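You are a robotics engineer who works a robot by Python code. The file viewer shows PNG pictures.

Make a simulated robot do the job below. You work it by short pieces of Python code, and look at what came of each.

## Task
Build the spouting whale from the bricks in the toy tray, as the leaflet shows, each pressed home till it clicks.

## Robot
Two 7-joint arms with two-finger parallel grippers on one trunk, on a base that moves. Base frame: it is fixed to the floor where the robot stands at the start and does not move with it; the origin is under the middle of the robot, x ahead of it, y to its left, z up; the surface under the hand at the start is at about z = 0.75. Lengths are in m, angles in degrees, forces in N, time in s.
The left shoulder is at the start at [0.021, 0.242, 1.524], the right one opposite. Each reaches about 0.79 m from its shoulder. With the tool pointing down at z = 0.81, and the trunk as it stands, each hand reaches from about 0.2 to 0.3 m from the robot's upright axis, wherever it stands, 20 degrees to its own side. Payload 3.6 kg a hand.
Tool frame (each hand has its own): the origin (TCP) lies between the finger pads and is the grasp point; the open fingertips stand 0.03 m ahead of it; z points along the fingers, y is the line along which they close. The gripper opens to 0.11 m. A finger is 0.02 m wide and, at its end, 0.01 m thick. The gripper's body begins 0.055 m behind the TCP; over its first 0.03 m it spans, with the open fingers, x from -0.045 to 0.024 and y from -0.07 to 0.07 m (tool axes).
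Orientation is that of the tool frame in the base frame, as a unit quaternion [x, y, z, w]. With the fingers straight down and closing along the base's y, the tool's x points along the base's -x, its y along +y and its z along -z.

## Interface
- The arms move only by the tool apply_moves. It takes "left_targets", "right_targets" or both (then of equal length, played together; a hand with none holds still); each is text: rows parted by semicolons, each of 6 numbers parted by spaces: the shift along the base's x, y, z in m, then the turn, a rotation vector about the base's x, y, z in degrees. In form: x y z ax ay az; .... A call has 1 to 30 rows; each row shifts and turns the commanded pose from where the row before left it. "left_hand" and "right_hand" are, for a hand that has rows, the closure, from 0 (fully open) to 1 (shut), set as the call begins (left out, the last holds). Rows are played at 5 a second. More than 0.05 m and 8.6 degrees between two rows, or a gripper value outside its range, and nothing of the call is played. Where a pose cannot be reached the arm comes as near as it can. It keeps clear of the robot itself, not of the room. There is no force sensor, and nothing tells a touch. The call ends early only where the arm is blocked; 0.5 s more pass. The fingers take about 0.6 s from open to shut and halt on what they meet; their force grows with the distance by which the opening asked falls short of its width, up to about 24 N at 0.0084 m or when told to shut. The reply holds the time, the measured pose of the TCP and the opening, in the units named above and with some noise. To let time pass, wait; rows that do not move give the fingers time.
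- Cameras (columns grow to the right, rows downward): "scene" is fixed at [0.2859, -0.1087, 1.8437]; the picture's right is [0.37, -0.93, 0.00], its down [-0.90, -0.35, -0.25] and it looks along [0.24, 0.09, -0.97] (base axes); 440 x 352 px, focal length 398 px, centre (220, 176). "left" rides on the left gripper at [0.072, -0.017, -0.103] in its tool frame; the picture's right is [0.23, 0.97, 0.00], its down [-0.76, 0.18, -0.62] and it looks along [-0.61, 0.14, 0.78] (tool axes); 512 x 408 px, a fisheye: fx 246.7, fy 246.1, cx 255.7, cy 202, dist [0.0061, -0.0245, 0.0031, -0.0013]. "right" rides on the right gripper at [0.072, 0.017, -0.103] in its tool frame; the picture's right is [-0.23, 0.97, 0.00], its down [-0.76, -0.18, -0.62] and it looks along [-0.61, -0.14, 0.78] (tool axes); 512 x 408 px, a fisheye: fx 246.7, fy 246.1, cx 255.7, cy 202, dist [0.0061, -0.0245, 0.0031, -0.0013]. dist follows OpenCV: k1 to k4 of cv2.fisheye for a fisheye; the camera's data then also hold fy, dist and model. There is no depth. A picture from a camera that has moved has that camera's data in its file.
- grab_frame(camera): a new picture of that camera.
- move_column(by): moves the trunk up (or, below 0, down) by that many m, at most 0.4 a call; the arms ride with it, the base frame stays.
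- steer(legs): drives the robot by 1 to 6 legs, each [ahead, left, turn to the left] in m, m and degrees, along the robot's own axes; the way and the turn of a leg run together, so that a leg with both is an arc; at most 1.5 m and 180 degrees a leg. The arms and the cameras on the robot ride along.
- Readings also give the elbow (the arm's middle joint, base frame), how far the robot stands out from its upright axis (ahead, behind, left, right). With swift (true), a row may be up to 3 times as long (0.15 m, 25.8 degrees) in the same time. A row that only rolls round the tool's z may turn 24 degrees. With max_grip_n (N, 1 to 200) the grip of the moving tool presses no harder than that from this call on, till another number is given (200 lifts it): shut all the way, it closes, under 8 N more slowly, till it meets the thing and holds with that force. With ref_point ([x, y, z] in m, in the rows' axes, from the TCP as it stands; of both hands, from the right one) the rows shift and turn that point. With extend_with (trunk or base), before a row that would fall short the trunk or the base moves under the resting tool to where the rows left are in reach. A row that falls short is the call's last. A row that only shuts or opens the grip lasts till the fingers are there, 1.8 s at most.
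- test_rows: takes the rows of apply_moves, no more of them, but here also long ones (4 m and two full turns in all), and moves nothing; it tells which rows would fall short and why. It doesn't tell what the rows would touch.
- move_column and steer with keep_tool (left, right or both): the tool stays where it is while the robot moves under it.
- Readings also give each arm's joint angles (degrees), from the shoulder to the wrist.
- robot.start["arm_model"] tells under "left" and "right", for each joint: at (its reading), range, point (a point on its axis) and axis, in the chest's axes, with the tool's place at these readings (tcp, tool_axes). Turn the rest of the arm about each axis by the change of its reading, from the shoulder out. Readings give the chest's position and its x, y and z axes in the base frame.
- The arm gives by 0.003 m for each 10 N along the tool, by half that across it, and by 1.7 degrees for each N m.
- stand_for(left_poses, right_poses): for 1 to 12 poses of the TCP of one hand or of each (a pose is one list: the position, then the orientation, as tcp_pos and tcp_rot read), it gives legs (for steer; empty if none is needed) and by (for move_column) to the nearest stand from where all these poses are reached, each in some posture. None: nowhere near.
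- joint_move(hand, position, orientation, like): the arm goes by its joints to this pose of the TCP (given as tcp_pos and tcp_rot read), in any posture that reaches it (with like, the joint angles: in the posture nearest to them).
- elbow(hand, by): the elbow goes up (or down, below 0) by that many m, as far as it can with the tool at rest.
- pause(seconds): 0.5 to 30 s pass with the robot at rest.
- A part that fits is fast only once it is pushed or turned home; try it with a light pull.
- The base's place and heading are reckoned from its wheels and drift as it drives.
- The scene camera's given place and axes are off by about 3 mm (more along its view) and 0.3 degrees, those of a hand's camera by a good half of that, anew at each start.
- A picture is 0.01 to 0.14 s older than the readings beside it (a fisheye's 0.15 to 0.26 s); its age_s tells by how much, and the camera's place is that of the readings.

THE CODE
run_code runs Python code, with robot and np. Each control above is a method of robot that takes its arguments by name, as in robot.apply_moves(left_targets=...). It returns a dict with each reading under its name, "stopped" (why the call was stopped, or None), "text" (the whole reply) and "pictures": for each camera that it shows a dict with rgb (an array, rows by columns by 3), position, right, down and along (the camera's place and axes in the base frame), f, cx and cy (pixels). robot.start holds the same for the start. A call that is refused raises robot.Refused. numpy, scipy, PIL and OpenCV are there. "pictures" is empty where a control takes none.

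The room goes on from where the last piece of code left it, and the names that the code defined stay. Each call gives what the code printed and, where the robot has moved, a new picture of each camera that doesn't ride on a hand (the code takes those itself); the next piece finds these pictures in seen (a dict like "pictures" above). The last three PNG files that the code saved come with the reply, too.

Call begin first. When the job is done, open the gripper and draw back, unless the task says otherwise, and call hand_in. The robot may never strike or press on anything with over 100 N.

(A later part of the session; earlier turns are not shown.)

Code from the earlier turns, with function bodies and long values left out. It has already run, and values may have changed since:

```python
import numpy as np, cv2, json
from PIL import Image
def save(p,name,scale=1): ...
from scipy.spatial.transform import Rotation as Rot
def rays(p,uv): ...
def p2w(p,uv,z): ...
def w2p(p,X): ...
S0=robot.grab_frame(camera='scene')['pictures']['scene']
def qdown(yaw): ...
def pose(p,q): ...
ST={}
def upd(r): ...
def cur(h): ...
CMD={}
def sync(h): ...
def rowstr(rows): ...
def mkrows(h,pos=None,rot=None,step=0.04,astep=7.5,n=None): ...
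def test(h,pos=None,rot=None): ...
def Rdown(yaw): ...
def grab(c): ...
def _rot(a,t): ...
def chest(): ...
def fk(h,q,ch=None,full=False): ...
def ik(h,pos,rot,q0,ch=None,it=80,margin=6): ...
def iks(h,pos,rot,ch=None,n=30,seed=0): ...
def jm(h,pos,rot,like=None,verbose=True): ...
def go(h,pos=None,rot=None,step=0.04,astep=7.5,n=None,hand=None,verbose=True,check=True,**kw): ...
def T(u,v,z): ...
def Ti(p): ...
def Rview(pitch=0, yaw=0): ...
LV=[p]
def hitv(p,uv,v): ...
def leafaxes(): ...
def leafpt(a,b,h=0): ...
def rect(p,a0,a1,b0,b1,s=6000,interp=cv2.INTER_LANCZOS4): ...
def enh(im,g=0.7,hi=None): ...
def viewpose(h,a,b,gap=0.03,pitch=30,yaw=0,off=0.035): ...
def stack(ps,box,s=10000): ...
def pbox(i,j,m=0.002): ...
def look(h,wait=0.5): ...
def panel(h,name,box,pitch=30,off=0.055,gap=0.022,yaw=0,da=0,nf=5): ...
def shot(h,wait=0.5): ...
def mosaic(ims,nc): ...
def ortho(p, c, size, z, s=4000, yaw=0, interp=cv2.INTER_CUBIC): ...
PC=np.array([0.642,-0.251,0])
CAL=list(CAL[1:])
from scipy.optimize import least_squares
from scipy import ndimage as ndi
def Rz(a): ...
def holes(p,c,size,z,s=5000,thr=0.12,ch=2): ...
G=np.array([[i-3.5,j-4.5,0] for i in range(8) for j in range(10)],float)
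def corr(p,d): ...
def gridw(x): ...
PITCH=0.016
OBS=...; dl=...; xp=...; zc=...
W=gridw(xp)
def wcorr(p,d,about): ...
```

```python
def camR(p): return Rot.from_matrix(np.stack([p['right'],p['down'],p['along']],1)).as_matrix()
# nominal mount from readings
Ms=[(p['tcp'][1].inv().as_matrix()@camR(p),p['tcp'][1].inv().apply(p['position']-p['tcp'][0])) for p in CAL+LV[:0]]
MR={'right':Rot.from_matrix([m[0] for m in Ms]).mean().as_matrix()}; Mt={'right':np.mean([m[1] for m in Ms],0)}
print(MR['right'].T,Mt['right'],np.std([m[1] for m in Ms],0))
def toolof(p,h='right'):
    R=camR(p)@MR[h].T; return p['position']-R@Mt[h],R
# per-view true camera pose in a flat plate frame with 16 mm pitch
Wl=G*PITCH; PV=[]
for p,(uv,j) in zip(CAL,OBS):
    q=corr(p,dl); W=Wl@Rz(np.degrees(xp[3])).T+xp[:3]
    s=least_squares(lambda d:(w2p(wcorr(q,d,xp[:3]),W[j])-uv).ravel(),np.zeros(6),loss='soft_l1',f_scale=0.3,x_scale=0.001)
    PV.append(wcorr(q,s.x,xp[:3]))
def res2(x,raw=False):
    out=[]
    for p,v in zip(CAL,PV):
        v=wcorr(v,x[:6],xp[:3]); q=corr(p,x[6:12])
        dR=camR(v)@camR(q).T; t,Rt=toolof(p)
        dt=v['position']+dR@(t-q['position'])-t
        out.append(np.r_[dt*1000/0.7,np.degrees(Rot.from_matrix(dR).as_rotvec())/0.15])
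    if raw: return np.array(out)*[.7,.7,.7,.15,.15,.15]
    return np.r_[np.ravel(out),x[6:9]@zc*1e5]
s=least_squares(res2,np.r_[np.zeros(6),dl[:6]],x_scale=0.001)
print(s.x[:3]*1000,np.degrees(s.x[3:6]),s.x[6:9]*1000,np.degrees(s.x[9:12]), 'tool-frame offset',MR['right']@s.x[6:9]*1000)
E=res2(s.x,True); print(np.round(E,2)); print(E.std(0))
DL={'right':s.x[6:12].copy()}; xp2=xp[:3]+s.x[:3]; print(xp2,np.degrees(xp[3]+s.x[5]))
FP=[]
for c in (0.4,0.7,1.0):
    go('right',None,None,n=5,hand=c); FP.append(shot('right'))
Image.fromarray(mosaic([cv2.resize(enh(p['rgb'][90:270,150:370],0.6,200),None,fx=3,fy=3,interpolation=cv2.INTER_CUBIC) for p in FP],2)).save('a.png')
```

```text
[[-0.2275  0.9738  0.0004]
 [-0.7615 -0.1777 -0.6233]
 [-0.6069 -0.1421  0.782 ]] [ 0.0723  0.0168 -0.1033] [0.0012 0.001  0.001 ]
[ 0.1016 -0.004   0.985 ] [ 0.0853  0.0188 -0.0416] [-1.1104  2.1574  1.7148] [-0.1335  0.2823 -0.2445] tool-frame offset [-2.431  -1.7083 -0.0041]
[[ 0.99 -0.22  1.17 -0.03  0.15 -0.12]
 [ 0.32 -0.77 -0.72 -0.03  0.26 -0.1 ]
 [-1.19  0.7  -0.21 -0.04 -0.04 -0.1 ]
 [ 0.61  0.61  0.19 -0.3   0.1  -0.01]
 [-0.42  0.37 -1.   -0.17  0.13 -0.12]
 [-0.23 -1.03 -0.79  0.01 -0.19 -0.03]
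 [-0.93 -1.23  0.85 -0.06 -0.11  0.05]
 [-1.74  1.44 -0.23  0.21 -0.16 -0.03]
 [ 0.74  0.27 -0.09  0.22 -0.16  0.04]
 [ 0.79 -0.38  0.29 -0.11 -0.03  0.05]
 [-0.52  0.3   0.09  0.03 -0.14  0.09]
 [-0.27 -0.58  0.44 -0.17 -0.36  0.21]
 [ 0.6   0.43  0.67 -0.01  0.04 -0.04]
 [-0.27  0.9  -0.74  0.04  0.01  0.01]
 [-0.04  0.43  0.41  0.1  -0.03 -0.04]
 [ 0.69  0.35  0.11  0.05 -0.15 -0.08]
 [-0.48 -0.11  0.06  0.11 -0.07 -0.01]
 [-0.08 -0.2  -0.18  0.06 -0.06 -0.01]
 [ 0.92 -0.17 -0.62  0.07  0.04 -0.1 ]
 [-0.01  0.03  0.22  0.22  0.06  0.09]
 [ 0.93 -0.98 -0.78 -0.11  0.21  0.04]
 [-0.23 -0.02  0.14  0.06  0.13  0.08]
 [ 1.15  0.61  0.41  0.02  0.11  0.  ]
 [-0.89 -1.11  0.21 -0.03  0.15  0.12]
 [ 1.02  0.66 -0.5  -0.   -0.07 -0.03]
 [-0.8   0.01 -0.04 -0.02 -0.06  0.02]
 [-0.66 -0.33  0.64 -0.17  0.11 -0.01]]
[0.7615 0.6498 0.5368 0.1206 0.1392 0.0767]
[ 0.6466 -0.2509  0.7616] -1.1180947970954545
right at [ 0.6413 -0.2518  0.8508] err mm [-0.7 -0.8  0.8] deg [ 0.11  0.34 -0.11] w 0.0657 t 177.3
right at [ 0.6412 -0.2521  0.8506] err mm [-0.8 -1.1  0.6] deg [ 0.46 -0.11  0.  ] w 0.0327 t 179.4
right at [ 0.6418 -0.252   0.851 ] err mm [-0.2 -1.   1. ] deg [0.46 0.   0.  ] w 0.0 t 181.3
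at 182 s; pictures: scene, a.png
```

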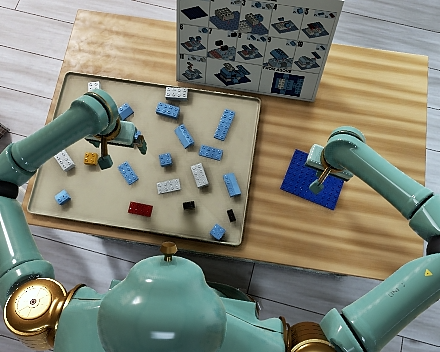

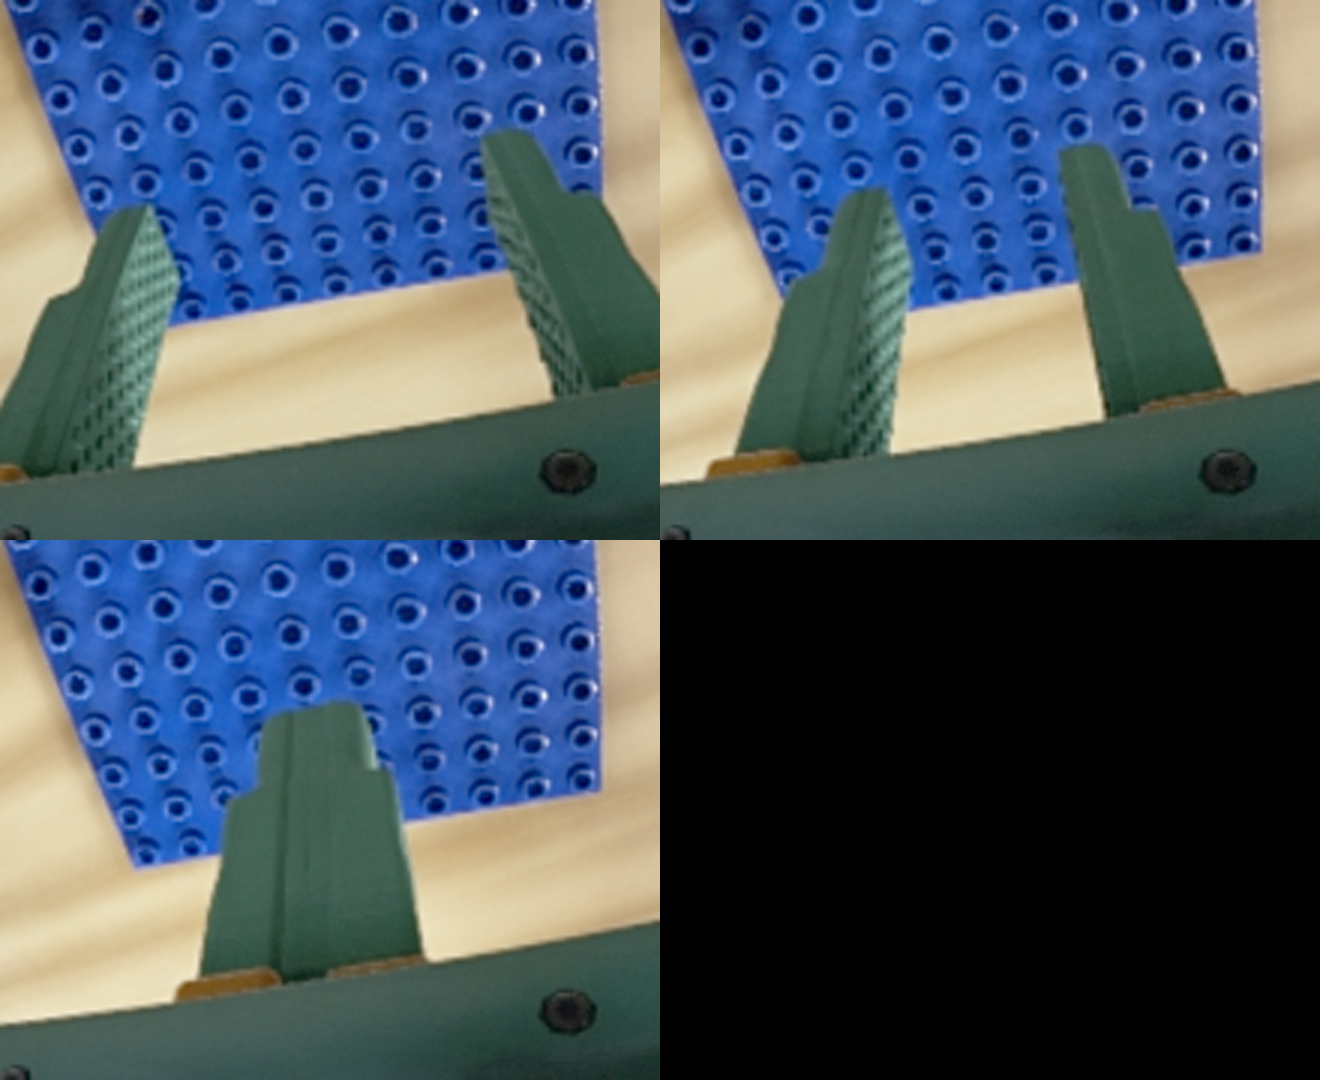

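```python
cm=[]
for P0,lst in ((np.array([0.73,-0.274,0]),[(0,0.02,0.0,0.81),(0,0.0,0.03,0.80),(0,0.02,-0.03,0.80),(0,0,0,0.92),(-40,0.01,0,0.82),(45,0.01,0,0.82),(90,0,0,0.85),(90,0.02,0.02,0.80),(90,0.0,-0.02,0.80),(90,0,0,0.91),(135,0.01,0,0.82),(180,0.01,0,0.85),(180,0.02,0.0,0.80),(225,0.01,0,0.82)]),(PC,[(0,0,0,0.85),(0,-0.01,0.0,0.81),(0,0.0,0.03,0.805),(0,-0.02,-0.03,0.805),(-40,0.0,0,0.82),(45,0.0,0,0.82),(90,0,0,0.85),(90,-0.02,0.01,0.805),(90,0.01,-0.01,0.805),(135,0.0,0,0.82),(180,0.0,0,0.85),(180,-0.01,0.0,0.805),(225,0.0,0,0.82)])):
    for yaw,dx,dy,z in lst: cm.append(P0+Rz(yaw)@[dx,dy,0]+[0,0,z])
cm=np.array(cm); A=np.array([toolof(p)[0] for p in CAL]); B=np.array([p['tcp'][0] for p in CAL]); TR=A+E[:,:3]/1000
print('true-cam',(TR-A).std(0)*1000,'true-tcp',(TR-B).std(0)*1000,(TR-B).mean(0)*1000,'true-cmd',(TR-cm).std(0)*1000,(TR-cm).mean(0)*1000)
print('cam-cmd',(A-cm).std(0)*1000,'tcp-cmd',(B-cm).std(0)*1000)
print(np.round(np.hstack([TR-cm,A-cm,B-cm])*1000,1))
for i in range(5):
    p=shot('right'); print(p['position'],p['tcp'][0],p['right'])
```

```text
true-cam [0.7615 0.6498 0.5368] true-tcp [0.5608 0.7693 0.6854] [ 0.6469  0.3588 -0.0009] true-cmd [0.8165 1.0378 0.6159] [-0.6786 -0.7317  0.9657]
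cam-cmd [1.1022 1.0894 0.7926] tcp-cmd [0.9768 0.9132 1.0026]
[[ 0.5 -0.7  0.5 -0.5 -0.5 -0.7  0.3 -1.2  0.8]
 [-0.7 -0.8  1.5 -1.  -0.1  2.3 -1.8 -2.1  2.5]
 [-0.8 -1.2  2.3  0.4 -1.9  2.5 -1.  -1.4  2.4]
 [-0.9  2.4  1.4 -1.5  1.8  1.2 -2.4  0.3  1.2]
 [-0.6  1.4  0.3 -0.1  1.   1.3 -2.6  1.5 -0.6]
 [-0.9 -0.8  0.8 -0.6  0.2  1.6 -1.4 -0.2  0.6]
 [-1.  -0.8  0.2 -0.   0.4 -0.6 -1.3 -1.3  0.1]
 [-0.3 -1.2  1.2  1.4 -2.7  1.5 -0.6 -0.8  1.1]
 [-1.7 -1.2  0.8 -2.5 -1.4  0.9 -2.5 -1.8  1.1]
 [-1.   1.3  0.2 -1.8  1.7 -0.  -0.8 -0.2 -0.6]
 [-1.6 -0.9  1.  -1.1 -1.2  0.9 -1.7 -1.5  0.7]
 [ 0.3 -0.9  0.9  0.6 -0.4  0.5 -0.1 -1.7 -0.2]
 [ 0.4 -0.7  0.8 -0.2 -1.2  0.1 -0.4 -0.6  1.3]
 [ 1.1 -0.2 -0.6  1.3 -1.1  0.1  0.9 -1.1 -1.1]
 [-0.1 -0.4  1.9 -0.1 -0.9  1.5 -0.3 -0.7  2.9]
 [-1.4 -1.4  0.7 -2.  -1.7  0.6 -2.5 -1.9  1.7]
 [-2.8 -1.7  0.8 -2.3 -1.6  0.7 -3.5 -2.3  2.4]
 [-1.8 -2.5  0.6 -1.7 -2.3  0.8 -2.  -2.   1.2]
 [-0.8 -0.8  0.7 -1.7 -0.7  1.4 -1.1 -1.5  0.4]
 [-0.7 -1.3  0.9 -0.7 -1.3  0.7 -0.8 -1.1  0.6]
 [-0.3 -2.3  1.3 -1.2 -1.4  2.1 -0.6 -2.7  0.5]
 [-1.3 -1.7  1.9 -1.  -1.7  1.8 -1.6  0.3  0.9]
 [-1.2  0.2  1.6 -2.3 -0.5  1.2 -1.4 -0.1  2.6]
 [-0.7 -1.1  1.6  0.2  0.   1.4 -2.4 -0.8  1.3]
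 [-0.1 -0.9  0.6 -1.1 -1.5  1.1 -1.5 -1.8  0.4]
 [-0.7 -0.9  1.6  0.  -0.9  1.6 -2.  -1.3  1.6]
 [ 0.5 -0.5  0.6  1.2 -0.2 -0.  -0.7 -1.5  0.3]]
[ 0.5689 -0.2372  0.9546] [ 0.6418 -0.252   0.851 ] [0.2289 0.9734 0.0034]
[ 0.5689 -0.2372  0.9545] [ 0.6418 -0.252   0.851 ] [0.2289 0.9734 0.0034]
[ 0.5689 -0.2372  0.9545] [ 0.6418 -0.252   0.851 ] [0.2289 0.9734 0.0034]
[ 0.5689 -0.2372  0.9546] [ 0.6418 -0.252   0.851 ] [0.2289 0.9734 0.0034]
[ 0.5689 -0.2372  0.9545] [ 0.6418 -0.252   0.851 ] [0.2289 0.9734 0.0034]
at 184 s; pictures: scene
```

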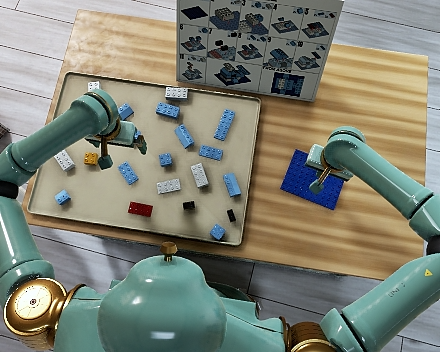

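```python
def toolcam(p,h='right'):
    q=dict(p); q['position']=Mt[h].copy(); q['right'],q['down'],q['along']=MR[h].T
    return corr(q,DL[h])
def planeview(q,o,e1,e2,n1,n2,s):
    A,B=np.meshgrid(np.arange(n1)/s,np.arange(n2)/s)
    uv=w2p(q,np.asarray(o)+A[...,None]*np.asarray(e1)+B[...,None]*np.asarray(e2)).astype(np.float32)
    return cv2.remap(q['rgb'],uv[...,0],uv[...,1],cv2.INTER_CUBIC)
ims=[]
for p in [CAL[1]]+FP:
    q=toolcam(p); s=10000
    im=enh(planeview(q,[0.01,-0.075,0.04],[0,1,0],[0,0,-1],1500,350,s),0.55,200).copy()
    for y in (-p['w']/2,p['w']/2):
        x=int((y+0.075)*s); cv2.line(im,(x,0),(x,350),(255,0,0),1)
    cv2.line(im,(0,100),(1500,100),(255,0,0),1); ims.append(im)
Image.fromarray(np.vstack(ims)).save('a.png')
q=toolcam(CAL[1]); ims=[]
for y in(-0.055,0.055):
    im=enh(planeview(q,[-0.025,y,0.045],[1,0,0],[0,0,-1],500,700,10000),0.55,200).copy()
    cv2.rectangle(im,(150,150),(350,700),(255,0,0),1); ims.append(im)
Image.fromarray(np.hstack(ims)).save('b.png')
```

```text
at 184 s; pictures: a.png, b.png
```

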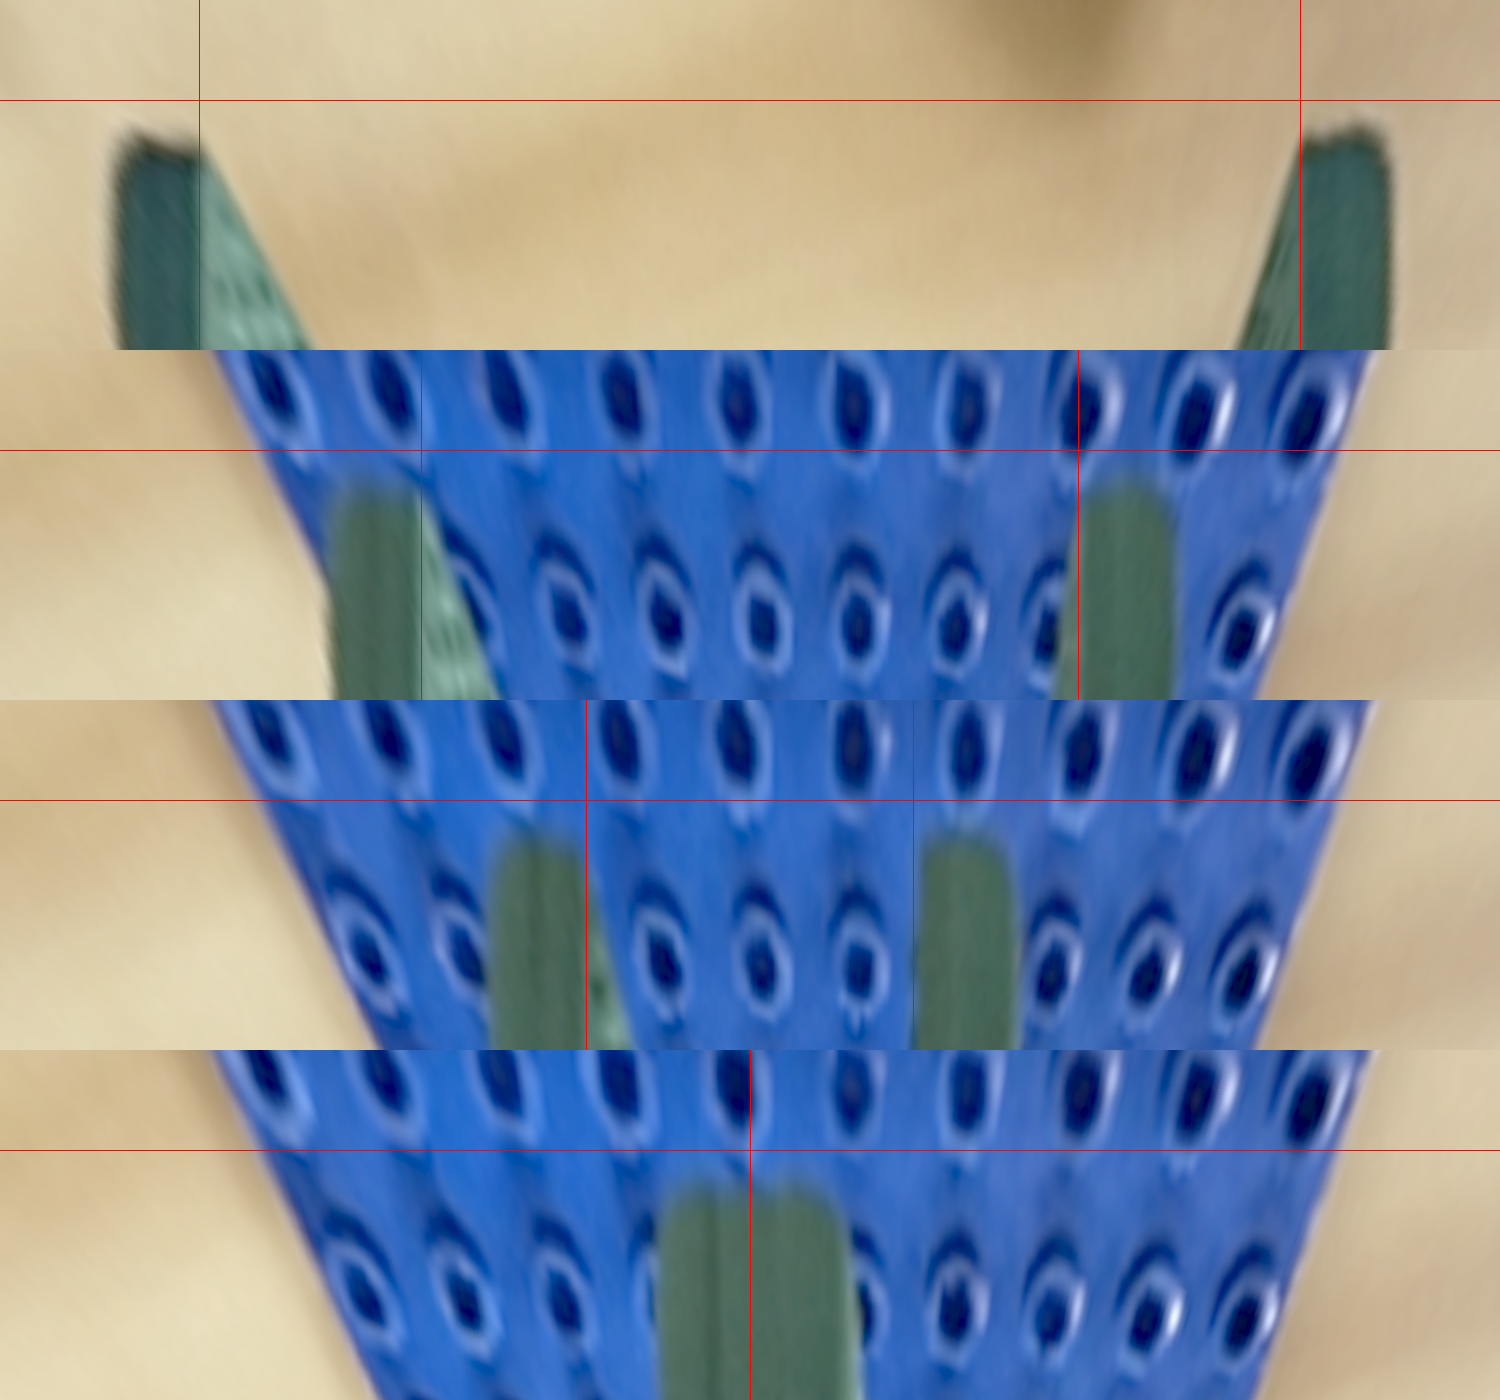

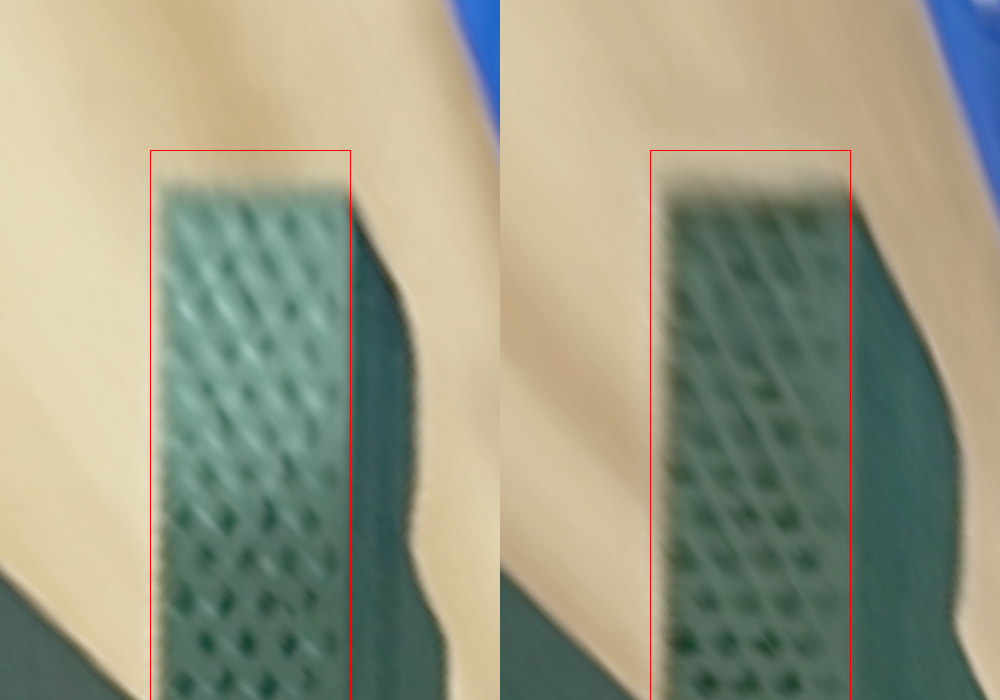

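```python
TIP=0.0263
px={'w22':(283,263),'s22a':(254,343),'s24a':(365,341),'w24a':(530,279),'b24':(503,330),'p26':(674,375),'b22a':(404,410),'s24b':(553,409),'p24a':(633,458),'w24b':(188,477),'y22':(272,475),'b22b':(496,479),'p24b':(384,519),'wp':(506,558),'w24c':(597,526),'s24c':(696,555),'s22b':(187,592),'rp':(421,627),'ka':(566,615),'kb':(693,645),'b22c':(651,696)}
BR={k:p2w(S0,[np.array(v)/3],0.768)[0] for k,v in px.items()}
sh=fk('right',ST['right_joint angles'],full=True)[2][1]; shl=fk('left',ST['left_joint angles'],full=True)[2][1]
print(sh,shl)
for k,v in BR.items():
    w=np.r_[v[:2],0.975]; print(k,v[:2],Ti(v)[:2],'R %.2f L %.2f'%(np.linalg.norm(w-sh),np.linalg.norm(w-shl)))
im=ortho(S0,[0.55,0.2],(0.62,0.72),0.765,1800).copy()
for k,v in BR.items(): cv2.putText(im,k,(int((0.56-v[1])*1800),int((0.86-v[0])*1800)-40),0,0.7,(255,0,0),2)
Image.fromarray(im).save('a.png')
```

```text
[ 0.2228 -0.3026  1.1006] [0.1166 0.1691 1.1007]
w22 [0.6629 0.4397] [0.7433 0.2833] R 0.87 L 0.62
s22a [0.5759 0.4284] [0.656  0.2913] R 0.82 L 0.54
s24a [0.6172 0.3292] [0.6745 0.1854] R 0.76 L 0.54
w24a [0.7363 0.2061] [0.7636 0.0392] R 0.73 L 0.63
b24 [0.6768 0.2093] [0.7063 0.0554] R 0.70 L 0.58
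p26 [0.6942 0.0376] [ 0.6854 -0.1159] R 0.59 L 0.61
b22a [0.5664 0.2644] [0.6107 0.1334] R 0.67 L 0.48
s24b [0.6195 0.1325] [ 0.6334 -0.007 ] R 0.60 L 0.52
p24a [0.6019 0.0431] [ 0.5966 -0.0902] R 0.53 L 0.52
w24b [0.4311 0.4256] [0.5141 0.3204] R 0.77 L 0.42
y22 [0.4618 0.3529] [0.5281 0.2428] R 0.71 L 0.41
b22b [0.5354 0.1553] [0.5565 0.0337] R 0.57 L 0.44
p24b [0.4615 0.2368] [0.5022 0.1296] R 0.60 L 0.37
wp [0.4688 0.1163] [0.4829 0.0103] R 0.50 L 0.38
w24c [0.5279 0.0496] [ 0.5259 -0.0677] R 0.48 L 0.45
s24c [ 0.5358 -0.0461] [ 0.5126 -0.1627] R 0.42 L 0.49
s22b [0.3322 0.3758] [0.4067 0.2935] R 0.70 L 0.32
rp [0.3812 0.1627] [0.4077 0.0749] R 0.51 L 0.29
ka [0.4398 0.0441] [ 0.4388 -0.0537] R 0.43 L 0.37
kb [ 0.4566 -0.0737] [ 0.4292 -0.1722] R 0.35 L 0.44
b22c [ 0.3997 -0.0552] [ 0.3778 -0.1417] R 0.33 L 0.38
at 184 s; pictures: a.png
```

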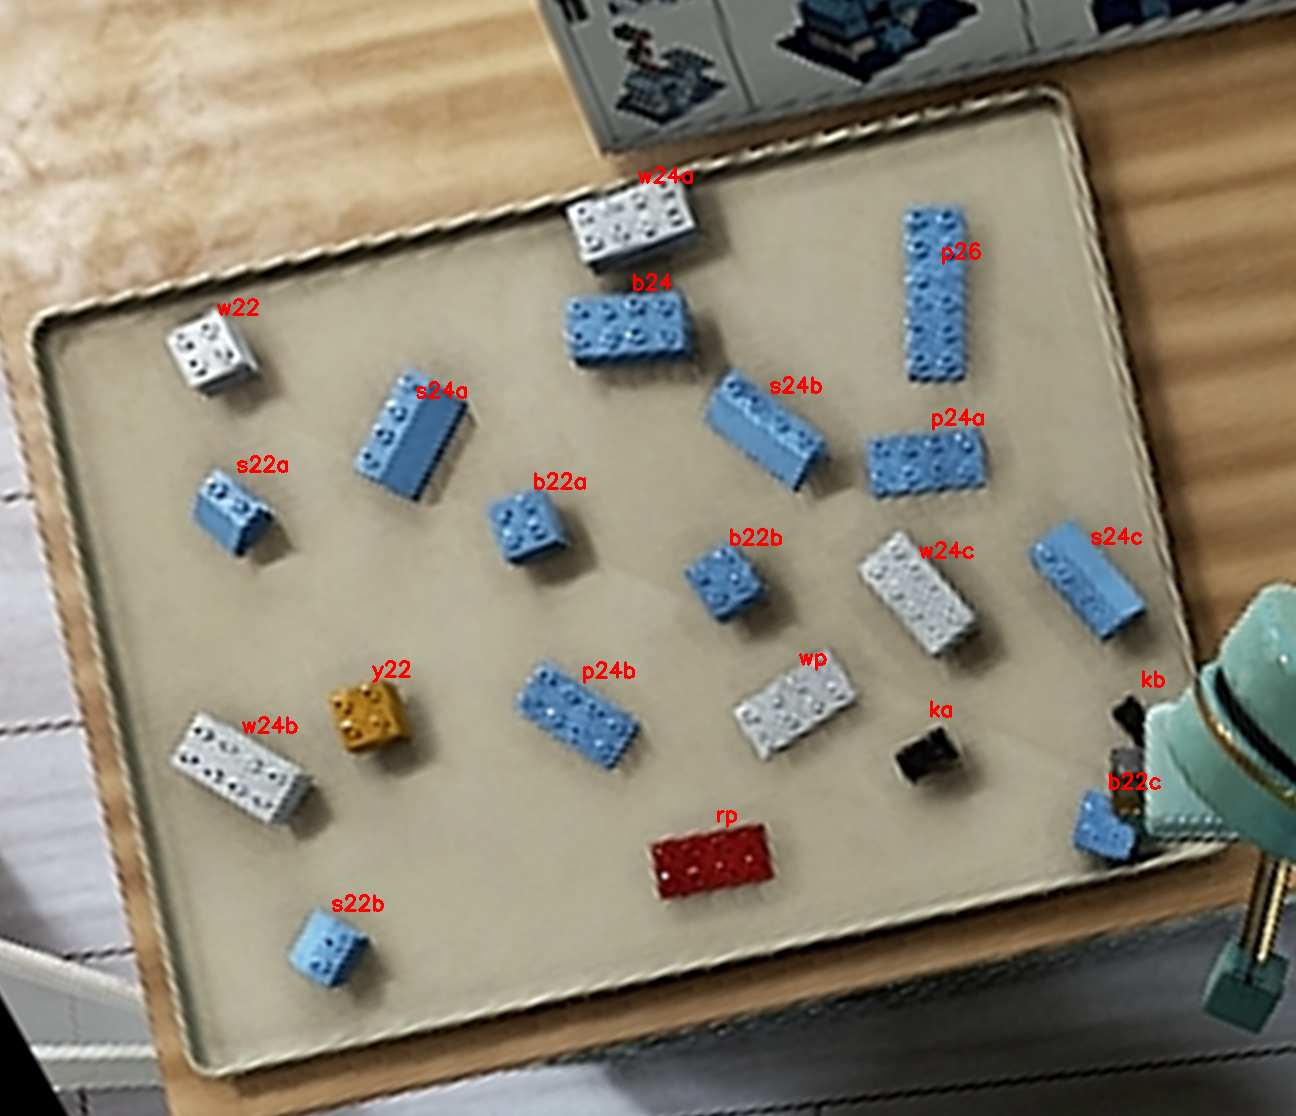

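```python
r=go('left',[0.48,0.36,0.93],Rdown(12.6)); print(ST['left_elbow'],ST['left_joint angles'])
r=go('right',[0.58,-0.15,0.87],Rdown(0),hand=0.2)
r=go('right',[0.528,0.05,0.83],Rdown(-50)); print(ST['right_joint angles'],ST['right_elbow'])
p=shot('right'); save(p,'a.png',2.5)
q=corr(p,DL['right'])
Image.fromarray(ortho(q,BR['w24c'],(0.16,0.2),0.775,6000)).save('b.png')
```

```text
left at [0.4799 0.3601 0.9313] err mm [-0.1  0.1  1.3] deg [-0.11 -0.01  0.03] w 0.1099 t 185.4
[0.2217, 0.456, 1.0341] [75.6, 59.8, -50.0, 105.4, 133.6, -138.6, 92.2]
right at [ 0.5778 -0.1514  0.8694] err mm [-2.2 -1.4 -0.6] deg [-0.23 -0.23  0.  ] w 0.0876 t 186.7
right at [0.5268 0.0507 0.8294] err mm [-1.2  0.7 -0.6] deg [-0.3  -0.11 -0.05] w 0.0876 t 188.5
[118.3, -2.8, -124.1, 87.6, 128.1, -67.6, 161.2] [0.5089, -0.1981, 1.1674]
at 189 s; pictures: scene, a.png, b.png
```

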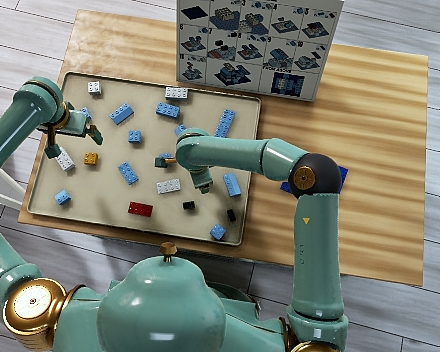

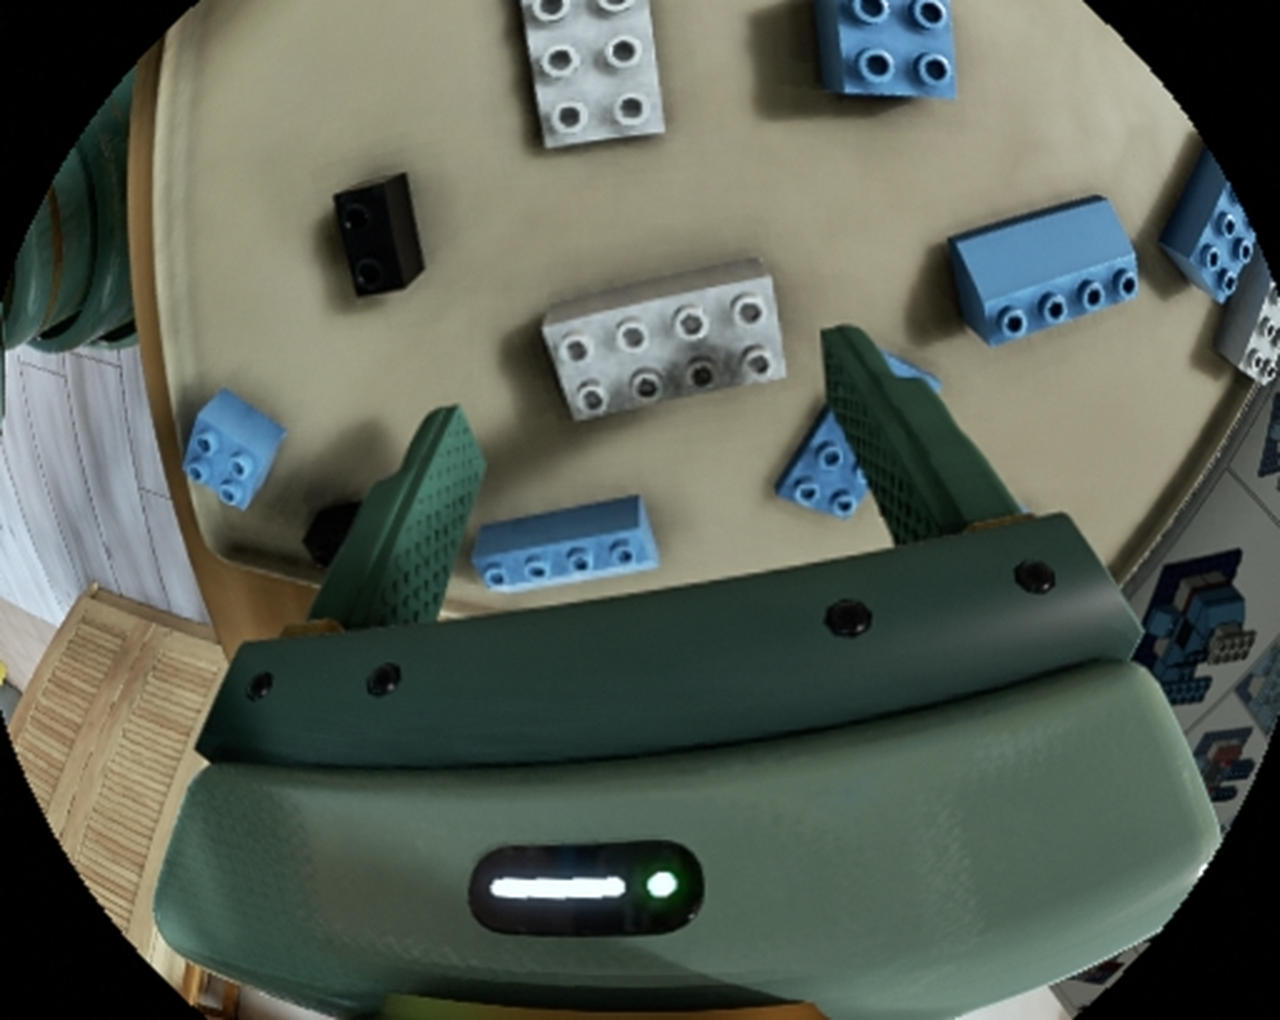

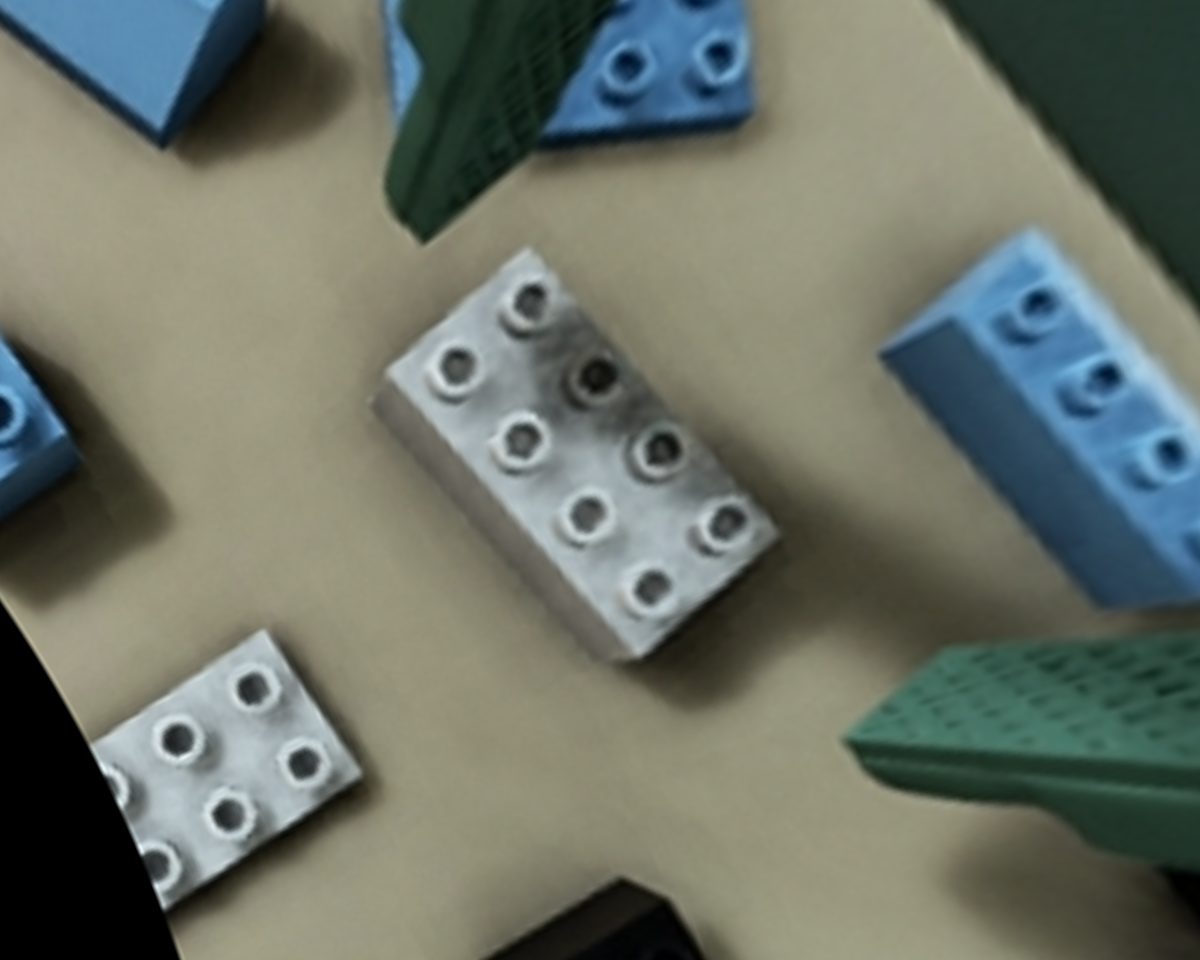

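```python
HB=0.0192; HP=0.0064; HS=0.0045; GAP=0.0001
KIND={'24':(2,4,HB,0),'22':(2,2,HB,0),'12':(1,2,HB,0),'p24':(2,4,HP,0),'p26':(2,6,HP,0),'s22':(2,2,HB,1),'s24':(2,4,HB,1)}
KOF={'w22':'22','s22a':'s22','s24a':'s24','w24a':'24','b24':'24','p26':'p26','b22a':'22','s24b':'s24','p24a':'p24','w24b':'24','y22':'22','b22b':'22','p24b':'p24','wp':'p24','w24c':'24','s24c':'s24','s22b':'s22','rp':'p24','ka':'12','kb':'12','b22c':'22'}
LIP=0.004
def studs(k):
    nx,ny,h,sl=KIND[k]
    return np.array([[(i-(nx-1)/2)*PITCH,(j-(ny-1)/2)*PITCH,h+HS] for i in range(1 if sl else nx) for j in range(ny)])
def poly(k):
    nx,ny,h,sl=KIND[k]; a=nx*PITCH/2-GAP; b=ny*PITCH/2-GAP
    pr=[(-a,0),(a,0),(a,LIP),(0,h),(-a,h)] if sl else [(-a,0),(a,0),(a,h),(-a,h)]
    n=len(pr); V=np.array([[x,y,z] for y in(-b,b) for x,z in pr])
    F=[list(range(n)),list(range(2*n-1,n-1,-1))]+[[i,i+n,(i+1)%n+n,(i+1)%n] for i in range(n)]
    c=V.mean(0); N=[]
    for f in F:
        nn=np.cross(V[f[1]]-V[f[0]],V[f[2]]-V[f[0]]); nn/=np.linalg.norm(nn)
        N.append(nn if nn@(V[f[0]]-c)>0 else -nn)
    return V,F,np.array(N)
def PR(x):  # pose vector -> R,t ; x=[x,y,z,yaw,rx,ry] (deg, tilts about the outer axes)
    return Rot.from_rotvec(np.radians([x[4],x[5],0])).as_matrix()@Rz(x[3]),np.array(x[:3])
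def toP(R,t):
    z=R[:,2]; ax=np.cross([0,0,1],z); s=np.linalg.norm(ax); rv=ax/max(s,1e-12)*np.arctan2(s,z[2])
    R2=Rot.from_rotvec(-rv).as_matrix()@R
    return np.r_[t,np.degrees(np.arctan2(R2[1,0],R2[0,0])),np.degrees(rv[:2])]
def xf(x,P):
    R,t=PR(x); return np.asarray(P)@R.T+t
def mul(a,b):
    Ra,ta=PR(a); Rb,tb=PR(b); return toP(Ra@Rb,Ra@tb+ta)
def inv(a):
    R,t=PR(a); return toP(R.T,-R.T@t)
def visedges(q,k,x):
    V,F,N=poly(k); R,t=PR(x); c=R.T@(q['position']-t); E={}
    for f,n in zip(F,N):
        d=c-V[f].mean(0)
        if n@d/np.linalg.norm(d)>0.0:
            for i in range(len(f)): E[tuple(sorted((f[i],f[(i+1)%len(f)])))]=1
    return [(V[a],V[b]) for a,b in E]
def overlay(q,items,S=6,pad=25,box=None,g=0.7):
    pts=np.vstack([w2p(q,xf(x,poly(k)[0])) for k,x in items[:1]])
    if box is None: box=(max(0,int(pts[:,0].min()-pad)),max(0,int(pts[:,1].min()-pad)),min(512,int(pts[:,0].max()+pad)),min(408,int(pts[:,1].max()+pad)))
    x0,y0,x1,y1=box
    im=cv2.resize(enh(q['rgb'][y0:y1,x0:x1],g,230),None,fx=S,fy=S,interpolation=cv2.INTER_CUBIC)
    def dr(P,col):
        uv=(w2p(q,P)-[x0,y0]+0.5)*S-0.5; cv2.polylines(im,[np.round(uv*16).astype(np.int32)],False,col,1,cv2.LINE_AA,4)
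    th=np.linspace(0,2*np.pi,20); C=np.stack([np.cos(th),np.sin(th),0*th],1)
    for n,(k,x) in enumerate(items):
        col=[(255,0,0),(0,255,0),(255,255,0)][min(n,2)]
        for a,b in visedges(q,k,x): dr(xf(x,np.linspace(a,b,8)),col)
        for s_ in studs(k): dr(xf(x,s_+0.0027*C),col)
    return im
def holemap(p,c,size,z,s=5000,ch=None):
    im=ortho(p,c,size,z,s).astype(np.float32)
    g=np.log(np.maximum(im.max(2),0)+25)
    r=np.hypot(*np.mgrid[-30:31,-30:31])/s*1000
    kin=np.clip((2.6-r)/0.6+0.5,0,1); kout=np.clip((4.3-r)/0.6+0.5,0,1)-kin
    return cv2.filter2D(g,-1,(kout/kout.sum()-kin/kin.sum()).astype(np.float32))
def coarse(q,k,x0,rng=0.012,yaws=None):
    s=2500; S=studs(k); z=x0[2]+S[0,2]; L=2*(rng+np.abs(S[:,:2]).max()*1.2+0.012)
    d=holemap(q,x0,(L,L),z,s); d=np.clip(d,-0.1,0.4); best=(-9,)
    n=int(rng*s); gy,gx=np.mgrid[-n:n+1,-n:n+1]
    for yaw in (np.arange(0,360 if KIND[k][3] else 180,2.) if yaws is None else yaws):
        W=S@Rz(yaw).T; sc=0
        for w in W:
            r=int(round((L/2-w[0])*s)); c=int(round((L/2-w[1])*s)); sc=sc+d[r-n:r+n+1,c-n:c+n+1]
        i=np.unravel_index(sc.argmax(),sc.shape)
        if sc[i]>best[0]: best=(sc[i],x0[0]-gy[i]/s,x0[1]-gx[i]/s,yaw)
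    return np.array([best[1],best[2],x0[2],best[3],0,0]),best[0]/len(S)
def holeobs(q,P,rad=0.002,thr=0.08):
    # P: world points of stud tops; returns pixel obs and mask
    s=5000; uv=np.zeros((len(P),2)); ok=np.zeros(len(P),bool); val=np.zeros(len(P))
    lev=np.round(P[:,2]/0.002)
    for l in np.unique(lev):
        I=np.nonzero(lev==l)[0]; z=P[I,2].mean(); c=(P[I].max(0)+P[I].min(0))/2; size=np.round(np.ptp(P[I],axis=0)[:2]+0.026,3)
        d=holemap(q,c,size,z,s); n=int(rad*s)
        for i in I:
            w=P[i]; w=q['position']+(w-q['position'])*(z-q['position'][2])/(w[2]-q['position'][2])
            r=int(round((c[0]+size[0]/2-w[0])*s)); cc=int(round((c[1]+size[1]/2-w[1])*s))
            sub=d[r-n:r+n+1,cc-n:cc+n+1]; a,b=np.unravel_index(sub.argmax(),sub.shape)
            if a in(0,2*n) or b in(0,2*n) or sub[a,b]<thr: continue
            dy=(sub[a-1,b]-sub[a+1,b])/2/(sub[a-1,b]-2*sub[a,b]+sub[a+1,b]-1e-9); dx=(sub[a,b-1]-sub[a,b+1])/2/(sub[a,b-1]-2*sub[a,b]+sub[a,b+1]-1e-9)
            u=w2p(q,np.array([c[0]+size[0]/2-(r-n+a+dy)/s,c[1]+size[1]/2-(cc-n+b+dx)/s,z]))
            if u[1]<8 or u[1]>400 or np.hypot(u[0]-256,u[1]-202)<0 : continue
            uv[i]=u; ok[i]=True; val[i]=sub[a,b]
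    return uv,ok,val
def edgeobs(q,k,x,rad=2.5,step=0.002):
    im=np.log(q['rgb'].astype(np.float32)+20); Pl=[];Nn=[];Uv=[];Wt=[];Id=[]
    ts=np.arange(-rad,rad+.01,0.25)
    for ie,(a,b) in enumerate(visedges(q,k,x)):
        L=np.linalg.norm(b-a); n=max(2,int(L/step)); P=a+(b-a)*((np.arange(n)+0.5)/n)[:,None]
        u=w2p(q,xf(x,P)); t=w2p(q,xf(x,P+(b-a)/L*1e-4))-u; t/=np.linalg.norm(t,axis=1)[:,None]; nn=np.stack([-t[:,1],t[:,0]],1)
        def samp(o):
            acc=0
            for dt in(-1,0,1):
                pp=(u[:,None]+nn[:,None]*(ts+o)[None,:,None]+t[:,None]*dt).astype(np.float32)
                acc=acc+np.stack([ndi.map_coordinates(imlin[...,c],[pp[...,1],pp[...,0]],order=3,prefilter=False) for c in range(3)],-1)
            return acc/3
        if 'spl' not in q: q['spl']=np.stack([ndi.spline_filter(q['rgb'][...,c].astype(np.float32)) for c in range(3)],-1)
        imlin=q['spl']
        g=np.linalg.norm(samp(0.6)-samp(-0.6),axis=2); j=g.argmax(1)
        for i in range(n):
            if 0<j[i]<len(ts)-1 and g[i,j[i]]>8:
                y0,y1,y2=g[i,j[i]-1:j[i]+2]; o=ts[j[i]]+0.25*(y0-y2)/2/(y0-2*y1+y2-1e-9)
                Pl.append(P[i]);Nn.append(nn[i]);Uv.append(u[i]+nn[i]*o);Wt.append(min(1,g[i,j[i]]/30));Id.append(ie)
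    return np.array(Pl),np.array(Nn),np.array(Uv),np.array(Wt),np.array(Id)
def fitholes(q,k,x0,sig=(0.01,0.01,0.003,10,0.01,0.01),it=2):
    x=np.array(x0,float); S=studs(k); sig=np.array(sig); sc=np.array([.001]*3+[1]*3)
    for i in range(it):
        uv,ok,val=holeobs(q,xf(x,S))
        f=lambda y:np.r_[((w2p(q,xf(y,S[ok]))-uv[ok])/0.15).ravel(),(y-x0)/sig]
        s=least_squares(f,x,loss='soft_l1',x_scale=sc); x=s.x
    return x,ok.sum(),np.sqrt(np.mean(s.fun[:-6]**2))*0.15
x,sc=coarse(q,'24',np.r_[BR['w24c'][:2],0.753]); print(x,sc)
x,n,e=fitholes(q,'24',x,sig=(.01,.01,.01,10,.01,.01)); print(x,n,e)
Pl,Nn,Uv,Wt,Id=edgeobs(q,'24',x)
r_=((w2p(q,xf(x,Pl))-Uv)*Nn).sum(1)
for i,ed in enumerate(visedges(q,'24',x)): 
    m=Id==i
    if m.any(): print(ed[0]*1000,ed[1]*1000,m.sum(),np.round(np.median(r_[m]),2),np.round(r_[m].std(),2),np.round(Nn[m].mean(0),1))
Image.fromarray(overlay(q,[('24',x)],8)).save('a.png')
```

```text
[  0.5343   0.0516   0.753  130.       0.       0.    ] 0.40000004
[  0.5328   0.0527   0.7557 131.284   -0.0002  -0.    ] 8 0.17500667148619942
[ 15.9 -31.9   0. ] [15.9 31.9  0. ] 31 0.06 0.18 [-0.2 -1. ]
[15.9 31.9  0. ] [15.9 31.9 19.2] 9 -0.08 0.8 [-0.9 -0.3]
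[ 15.9 -31.9  19.2] [15.9 31.9 19.2] 31 0.24 0.12 [-0.2 -1. ]
[ 15.9 -31.9   0. ] [ 15.9 -31.9  19.2] 9 -1.01 0.35 [-0.8  0.5]
[15.9 31.9 19.2] [-15.9  31.9  19.2] 15 -0.47 0.1 [-0.9  0.3]
[-15.9 -31.9  19.2] [-15.9  31.9  19.2] 28 -0.22 0.44 [-0.2 -1. ]
[ 15.9 -31.9  19.2] [-15.9 -31.9  19.2] 15 -0.29 0.18 [-1.   0.1]
at 189 s; pictures: a.png
```

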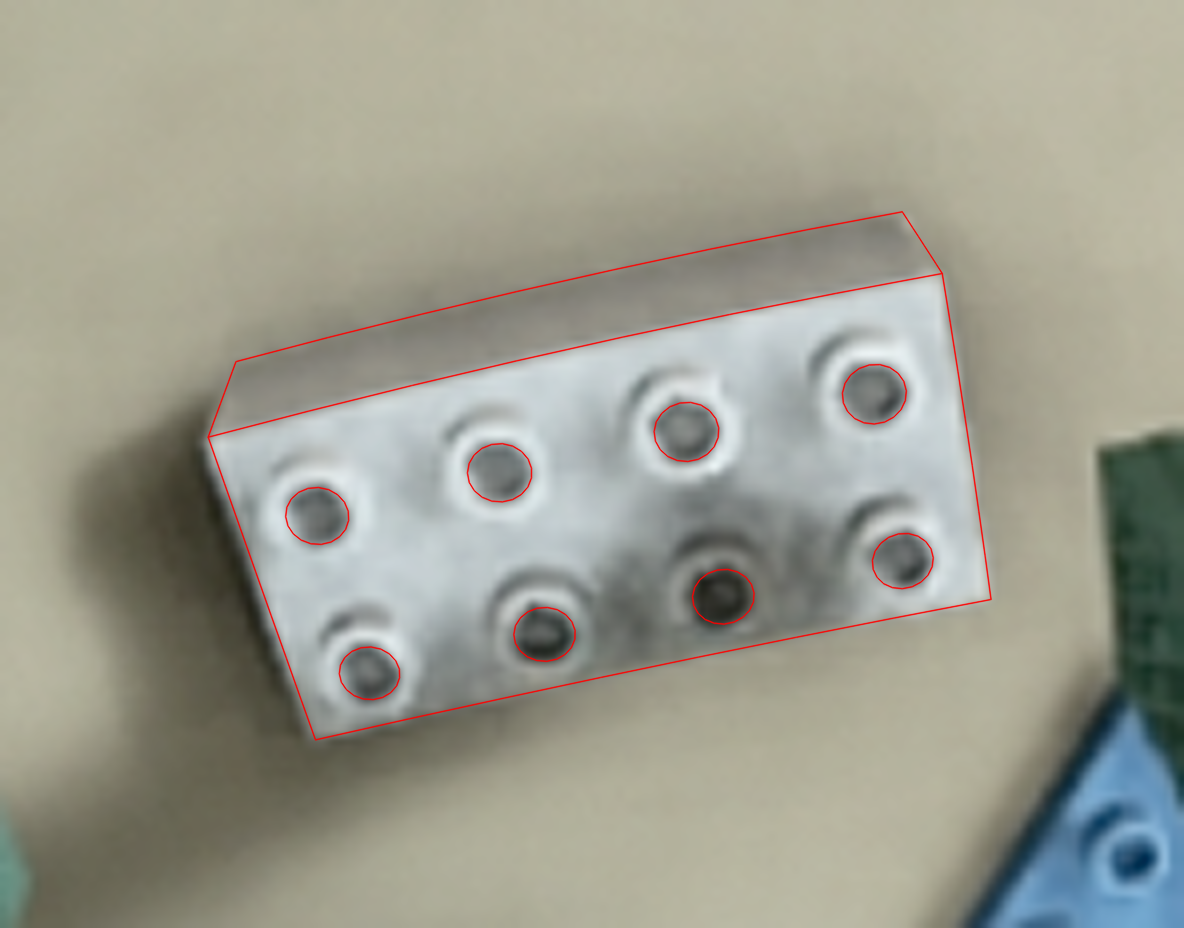

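```python
FL=np.diag([-1.,1,-1]); ZT=0.7555
def handcam(p):
    if 'hc' in p: return p['hc']
    q=toolcam(p,p['h'])
    for k in('position','right','down','along'): q[k]=FL@q[k]
    p['hc']=q; return q
def handpose(p):
    t,R=toolof(p,p['h']); return toP(R@FL,(t+p['tcp'][0])/2)
def cmdpose(h): return toP(CMD[h][1].as_matrix()@FL,CMD[h][0])
def gop(h,x,**kw):
    R,t=PR(x); return go(h,t,Rot.from_matrix(R@FL),**kw)
def wrap(a,m=360): return (a+m/2)%m-m/2
def fingerboxes(w):
    return [(np.array([-0.0105,s*w/2 if s>0 else -w/2-0.0105,-TIP-0.0005]),np.array([0.0105,w/2+0.0105 if s>0 else -w/2,0.0])) for s in(1,-1)]+\
           [(np.array([-0.0105,w/2 if s>0 else -w/2-0.016,-0.005]),np.array([0.0105,w/2+0.016 if s>0 else -w/2,0.06])) for s in(1,-1)]+[(np.array([-0.019,-0.08,0.052]),np.array([0.05,0.08,0.2]))]
def rayhit(o,P,lo,hi,eps=0.0):
    d=P-o; d=np.where(np.abs(d)<1e-12,1e-12,d); t0=(lo-o)/d; t1=(hi-o)/d
    a=np.minimum(t0,t1).max(1); b=np.maximum(t0,t1).min(1); return (a<b)&(a<1-eps)&(b>0)
def hidden(q,P,w,items=(),m=0.0):
    o=q['position']; hid=np.zeros(len(P),bool)
    for lo,hi in fingerboxes(w): hid|=rayhit(o,P,lo-[m,m,0],hi+[m,m,0])
    for k,x in items:
        nx,ny,h,sl=KIND[k]; xi=inv(x); hf=np.array([nx*PITCH/2+m,ny*PITCH/2+m,0])
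        hid|=rayhit(xf(xi,o),xf(xi,P),-hf,hf+[0,0,h+0.001])
    uv=w2p(q,P); hid|=(uv[:,1]<7)|(uv[:,0]<7)|(uv[:,0]>505)|(np.hypot(uv[:,0]-256,uv[:,1]-202)>245)
    return hid
SC=np.array([.001]*3+[1]*3)
def fitbrick(q,k,x0,sig,w,xinit=None,it=3,we=1.0,items=(),wh=1.0):
    x=np.array(x0 if xinit is None else xinit,float); S=studs(k); sig=np.array(sig,float); x0=np.array(x0,float)
    for i in range(it):
        uv,ok,val=holeobs(q,xf(x,S),rad=0.002 if i==0 else 0.0014); ok&=~hidden(q,xf(x,S),w,items,0.002)
        Pl,Nn,Uv,Wt,Id=edgeobs(q,k,x,rad=2.5 if i==0 else 1.5)
        m=~hidden(q,xf(x,Pl),w,items,0.0012); Pl,Nn,Uv,Wt,Id=Pl[m],Nn[m],Uv[m],Wt[m],Id[m]
        cnt=np.bincount(Id,minlength=30)[Id]; We=we*Wt/0.3/np.sqrt(np.maximum(cnt,4)/2.5)
        f=lambda y:np.r_[(wh*(w2p(q,xf(y,S[ok]))-uv[ok])/0.18).ravel(),((w2p(q,xf(y,Pl))-Uv)*Nn).sum(1)*We]
        def g(y):
            r=f(y); return np.r_[np.sign(r)*np.sqrt(2*np.log1p(r*r/2)),(y-x0)/sig]
        s=least_squares(g,x,x_scale=SC); x=s.x
    eh=np.sqrt(np.mean((w2p(q,xf(x,S[ok]))-uv[ok])**2)) if ok.any() else -1
    ee=np.median(np.abs(((w2p(q,xf(x,Pl))-Uv)*Nn).sum(1)))
    return x,'holes %d/%d %.2f edges %d %.2f'%(ok.sum(),len(S),eh,len(Pl),ee)
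def fmt(x): return '[%.2f %.2f %.2f mm | yaw %.2f tilt %.2f %.2f]'%(x[0]*1e3,x[1]*1e3,x[2]*1e3,wrap(x[3]),x[4],x[5])
BP={}
def locate(h,name,rng=0.012,p=None,known=False,sz=0.0012):
    k=KOF[name]; p=shot(h) if p is None else p; q=handcam(p); Hp=handpose(p)
    g=BP[name] if name in BP else np.r_[BR[name][:2],ZT,0,0,0]
    x0=mul(inv(Hp),g)
    xc,sc=coarse(q,k,x0,rng,yaws=x0[3]+np.arange(-14,15,1.) if (name in BP and known) else None); xc[4:]=x0[4:]
    x,info=fitbrick(q,k,xc,(.01,.01,sz,10,.1,.1),p['w'])
    BP[name]=mul(Hp,x); print(name,'in hand frame',fmt(x),'world',fmt(BP[name]),info,'score %.2f'%sc)
    return p,x
def glen(k): return KIND[k][1]*PITCH
def setopen(h,w,**kw):
    return go(h,None,None,n=1,hand=float(np.clip(1-w/0.11,0,1)),verbose=False,**kw)
p,x=locate('right','w24c')
Image.fromarray(overlay(handcam(p),[('24',x)],6)).save('a.png')
BR['wp'],BR['b22b']
for nm in('s24b','ka'):
    _,x_=locate('right',nm,p=p,sz=0.005); Image.fromarray(overlay(handcam(p),[(KOF[nm],x_)],6)).save(nm+'.png')
```

```text
w24c in hand frame [1.20 7.00 -74.89 mm | yaw 1.17 tilt -0.06 0.24] world [533.07 53.18 755.02 mm | yaw -48.68 tilt -0.03 0.04] holes 8/8 0.16 edges 137 0.16 score 0.40
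s24b in hand frame [-5.27 134.29 -75.23 mm | yaw -168.15 tilt 0.04 0.25] world [626.19 140.20 754.67 mm | yaw 142.00 tilt 0.05 -0.03] holes 4/4 0.17 edges 161 0.26 score 0.40
ka in hand frame [-39.15 -64.59 -86.15 mm | yaw 6.02 tilt -0.01 0.23] world [452.37 37.83 743.57 mm | yaw -43.83 tilt -0.00 -0.01] holes 1/2 0.02 edges 23 0.65 score 0.39
at 189 s; pictures: scene, a.png, s24b.png, ka.png
```

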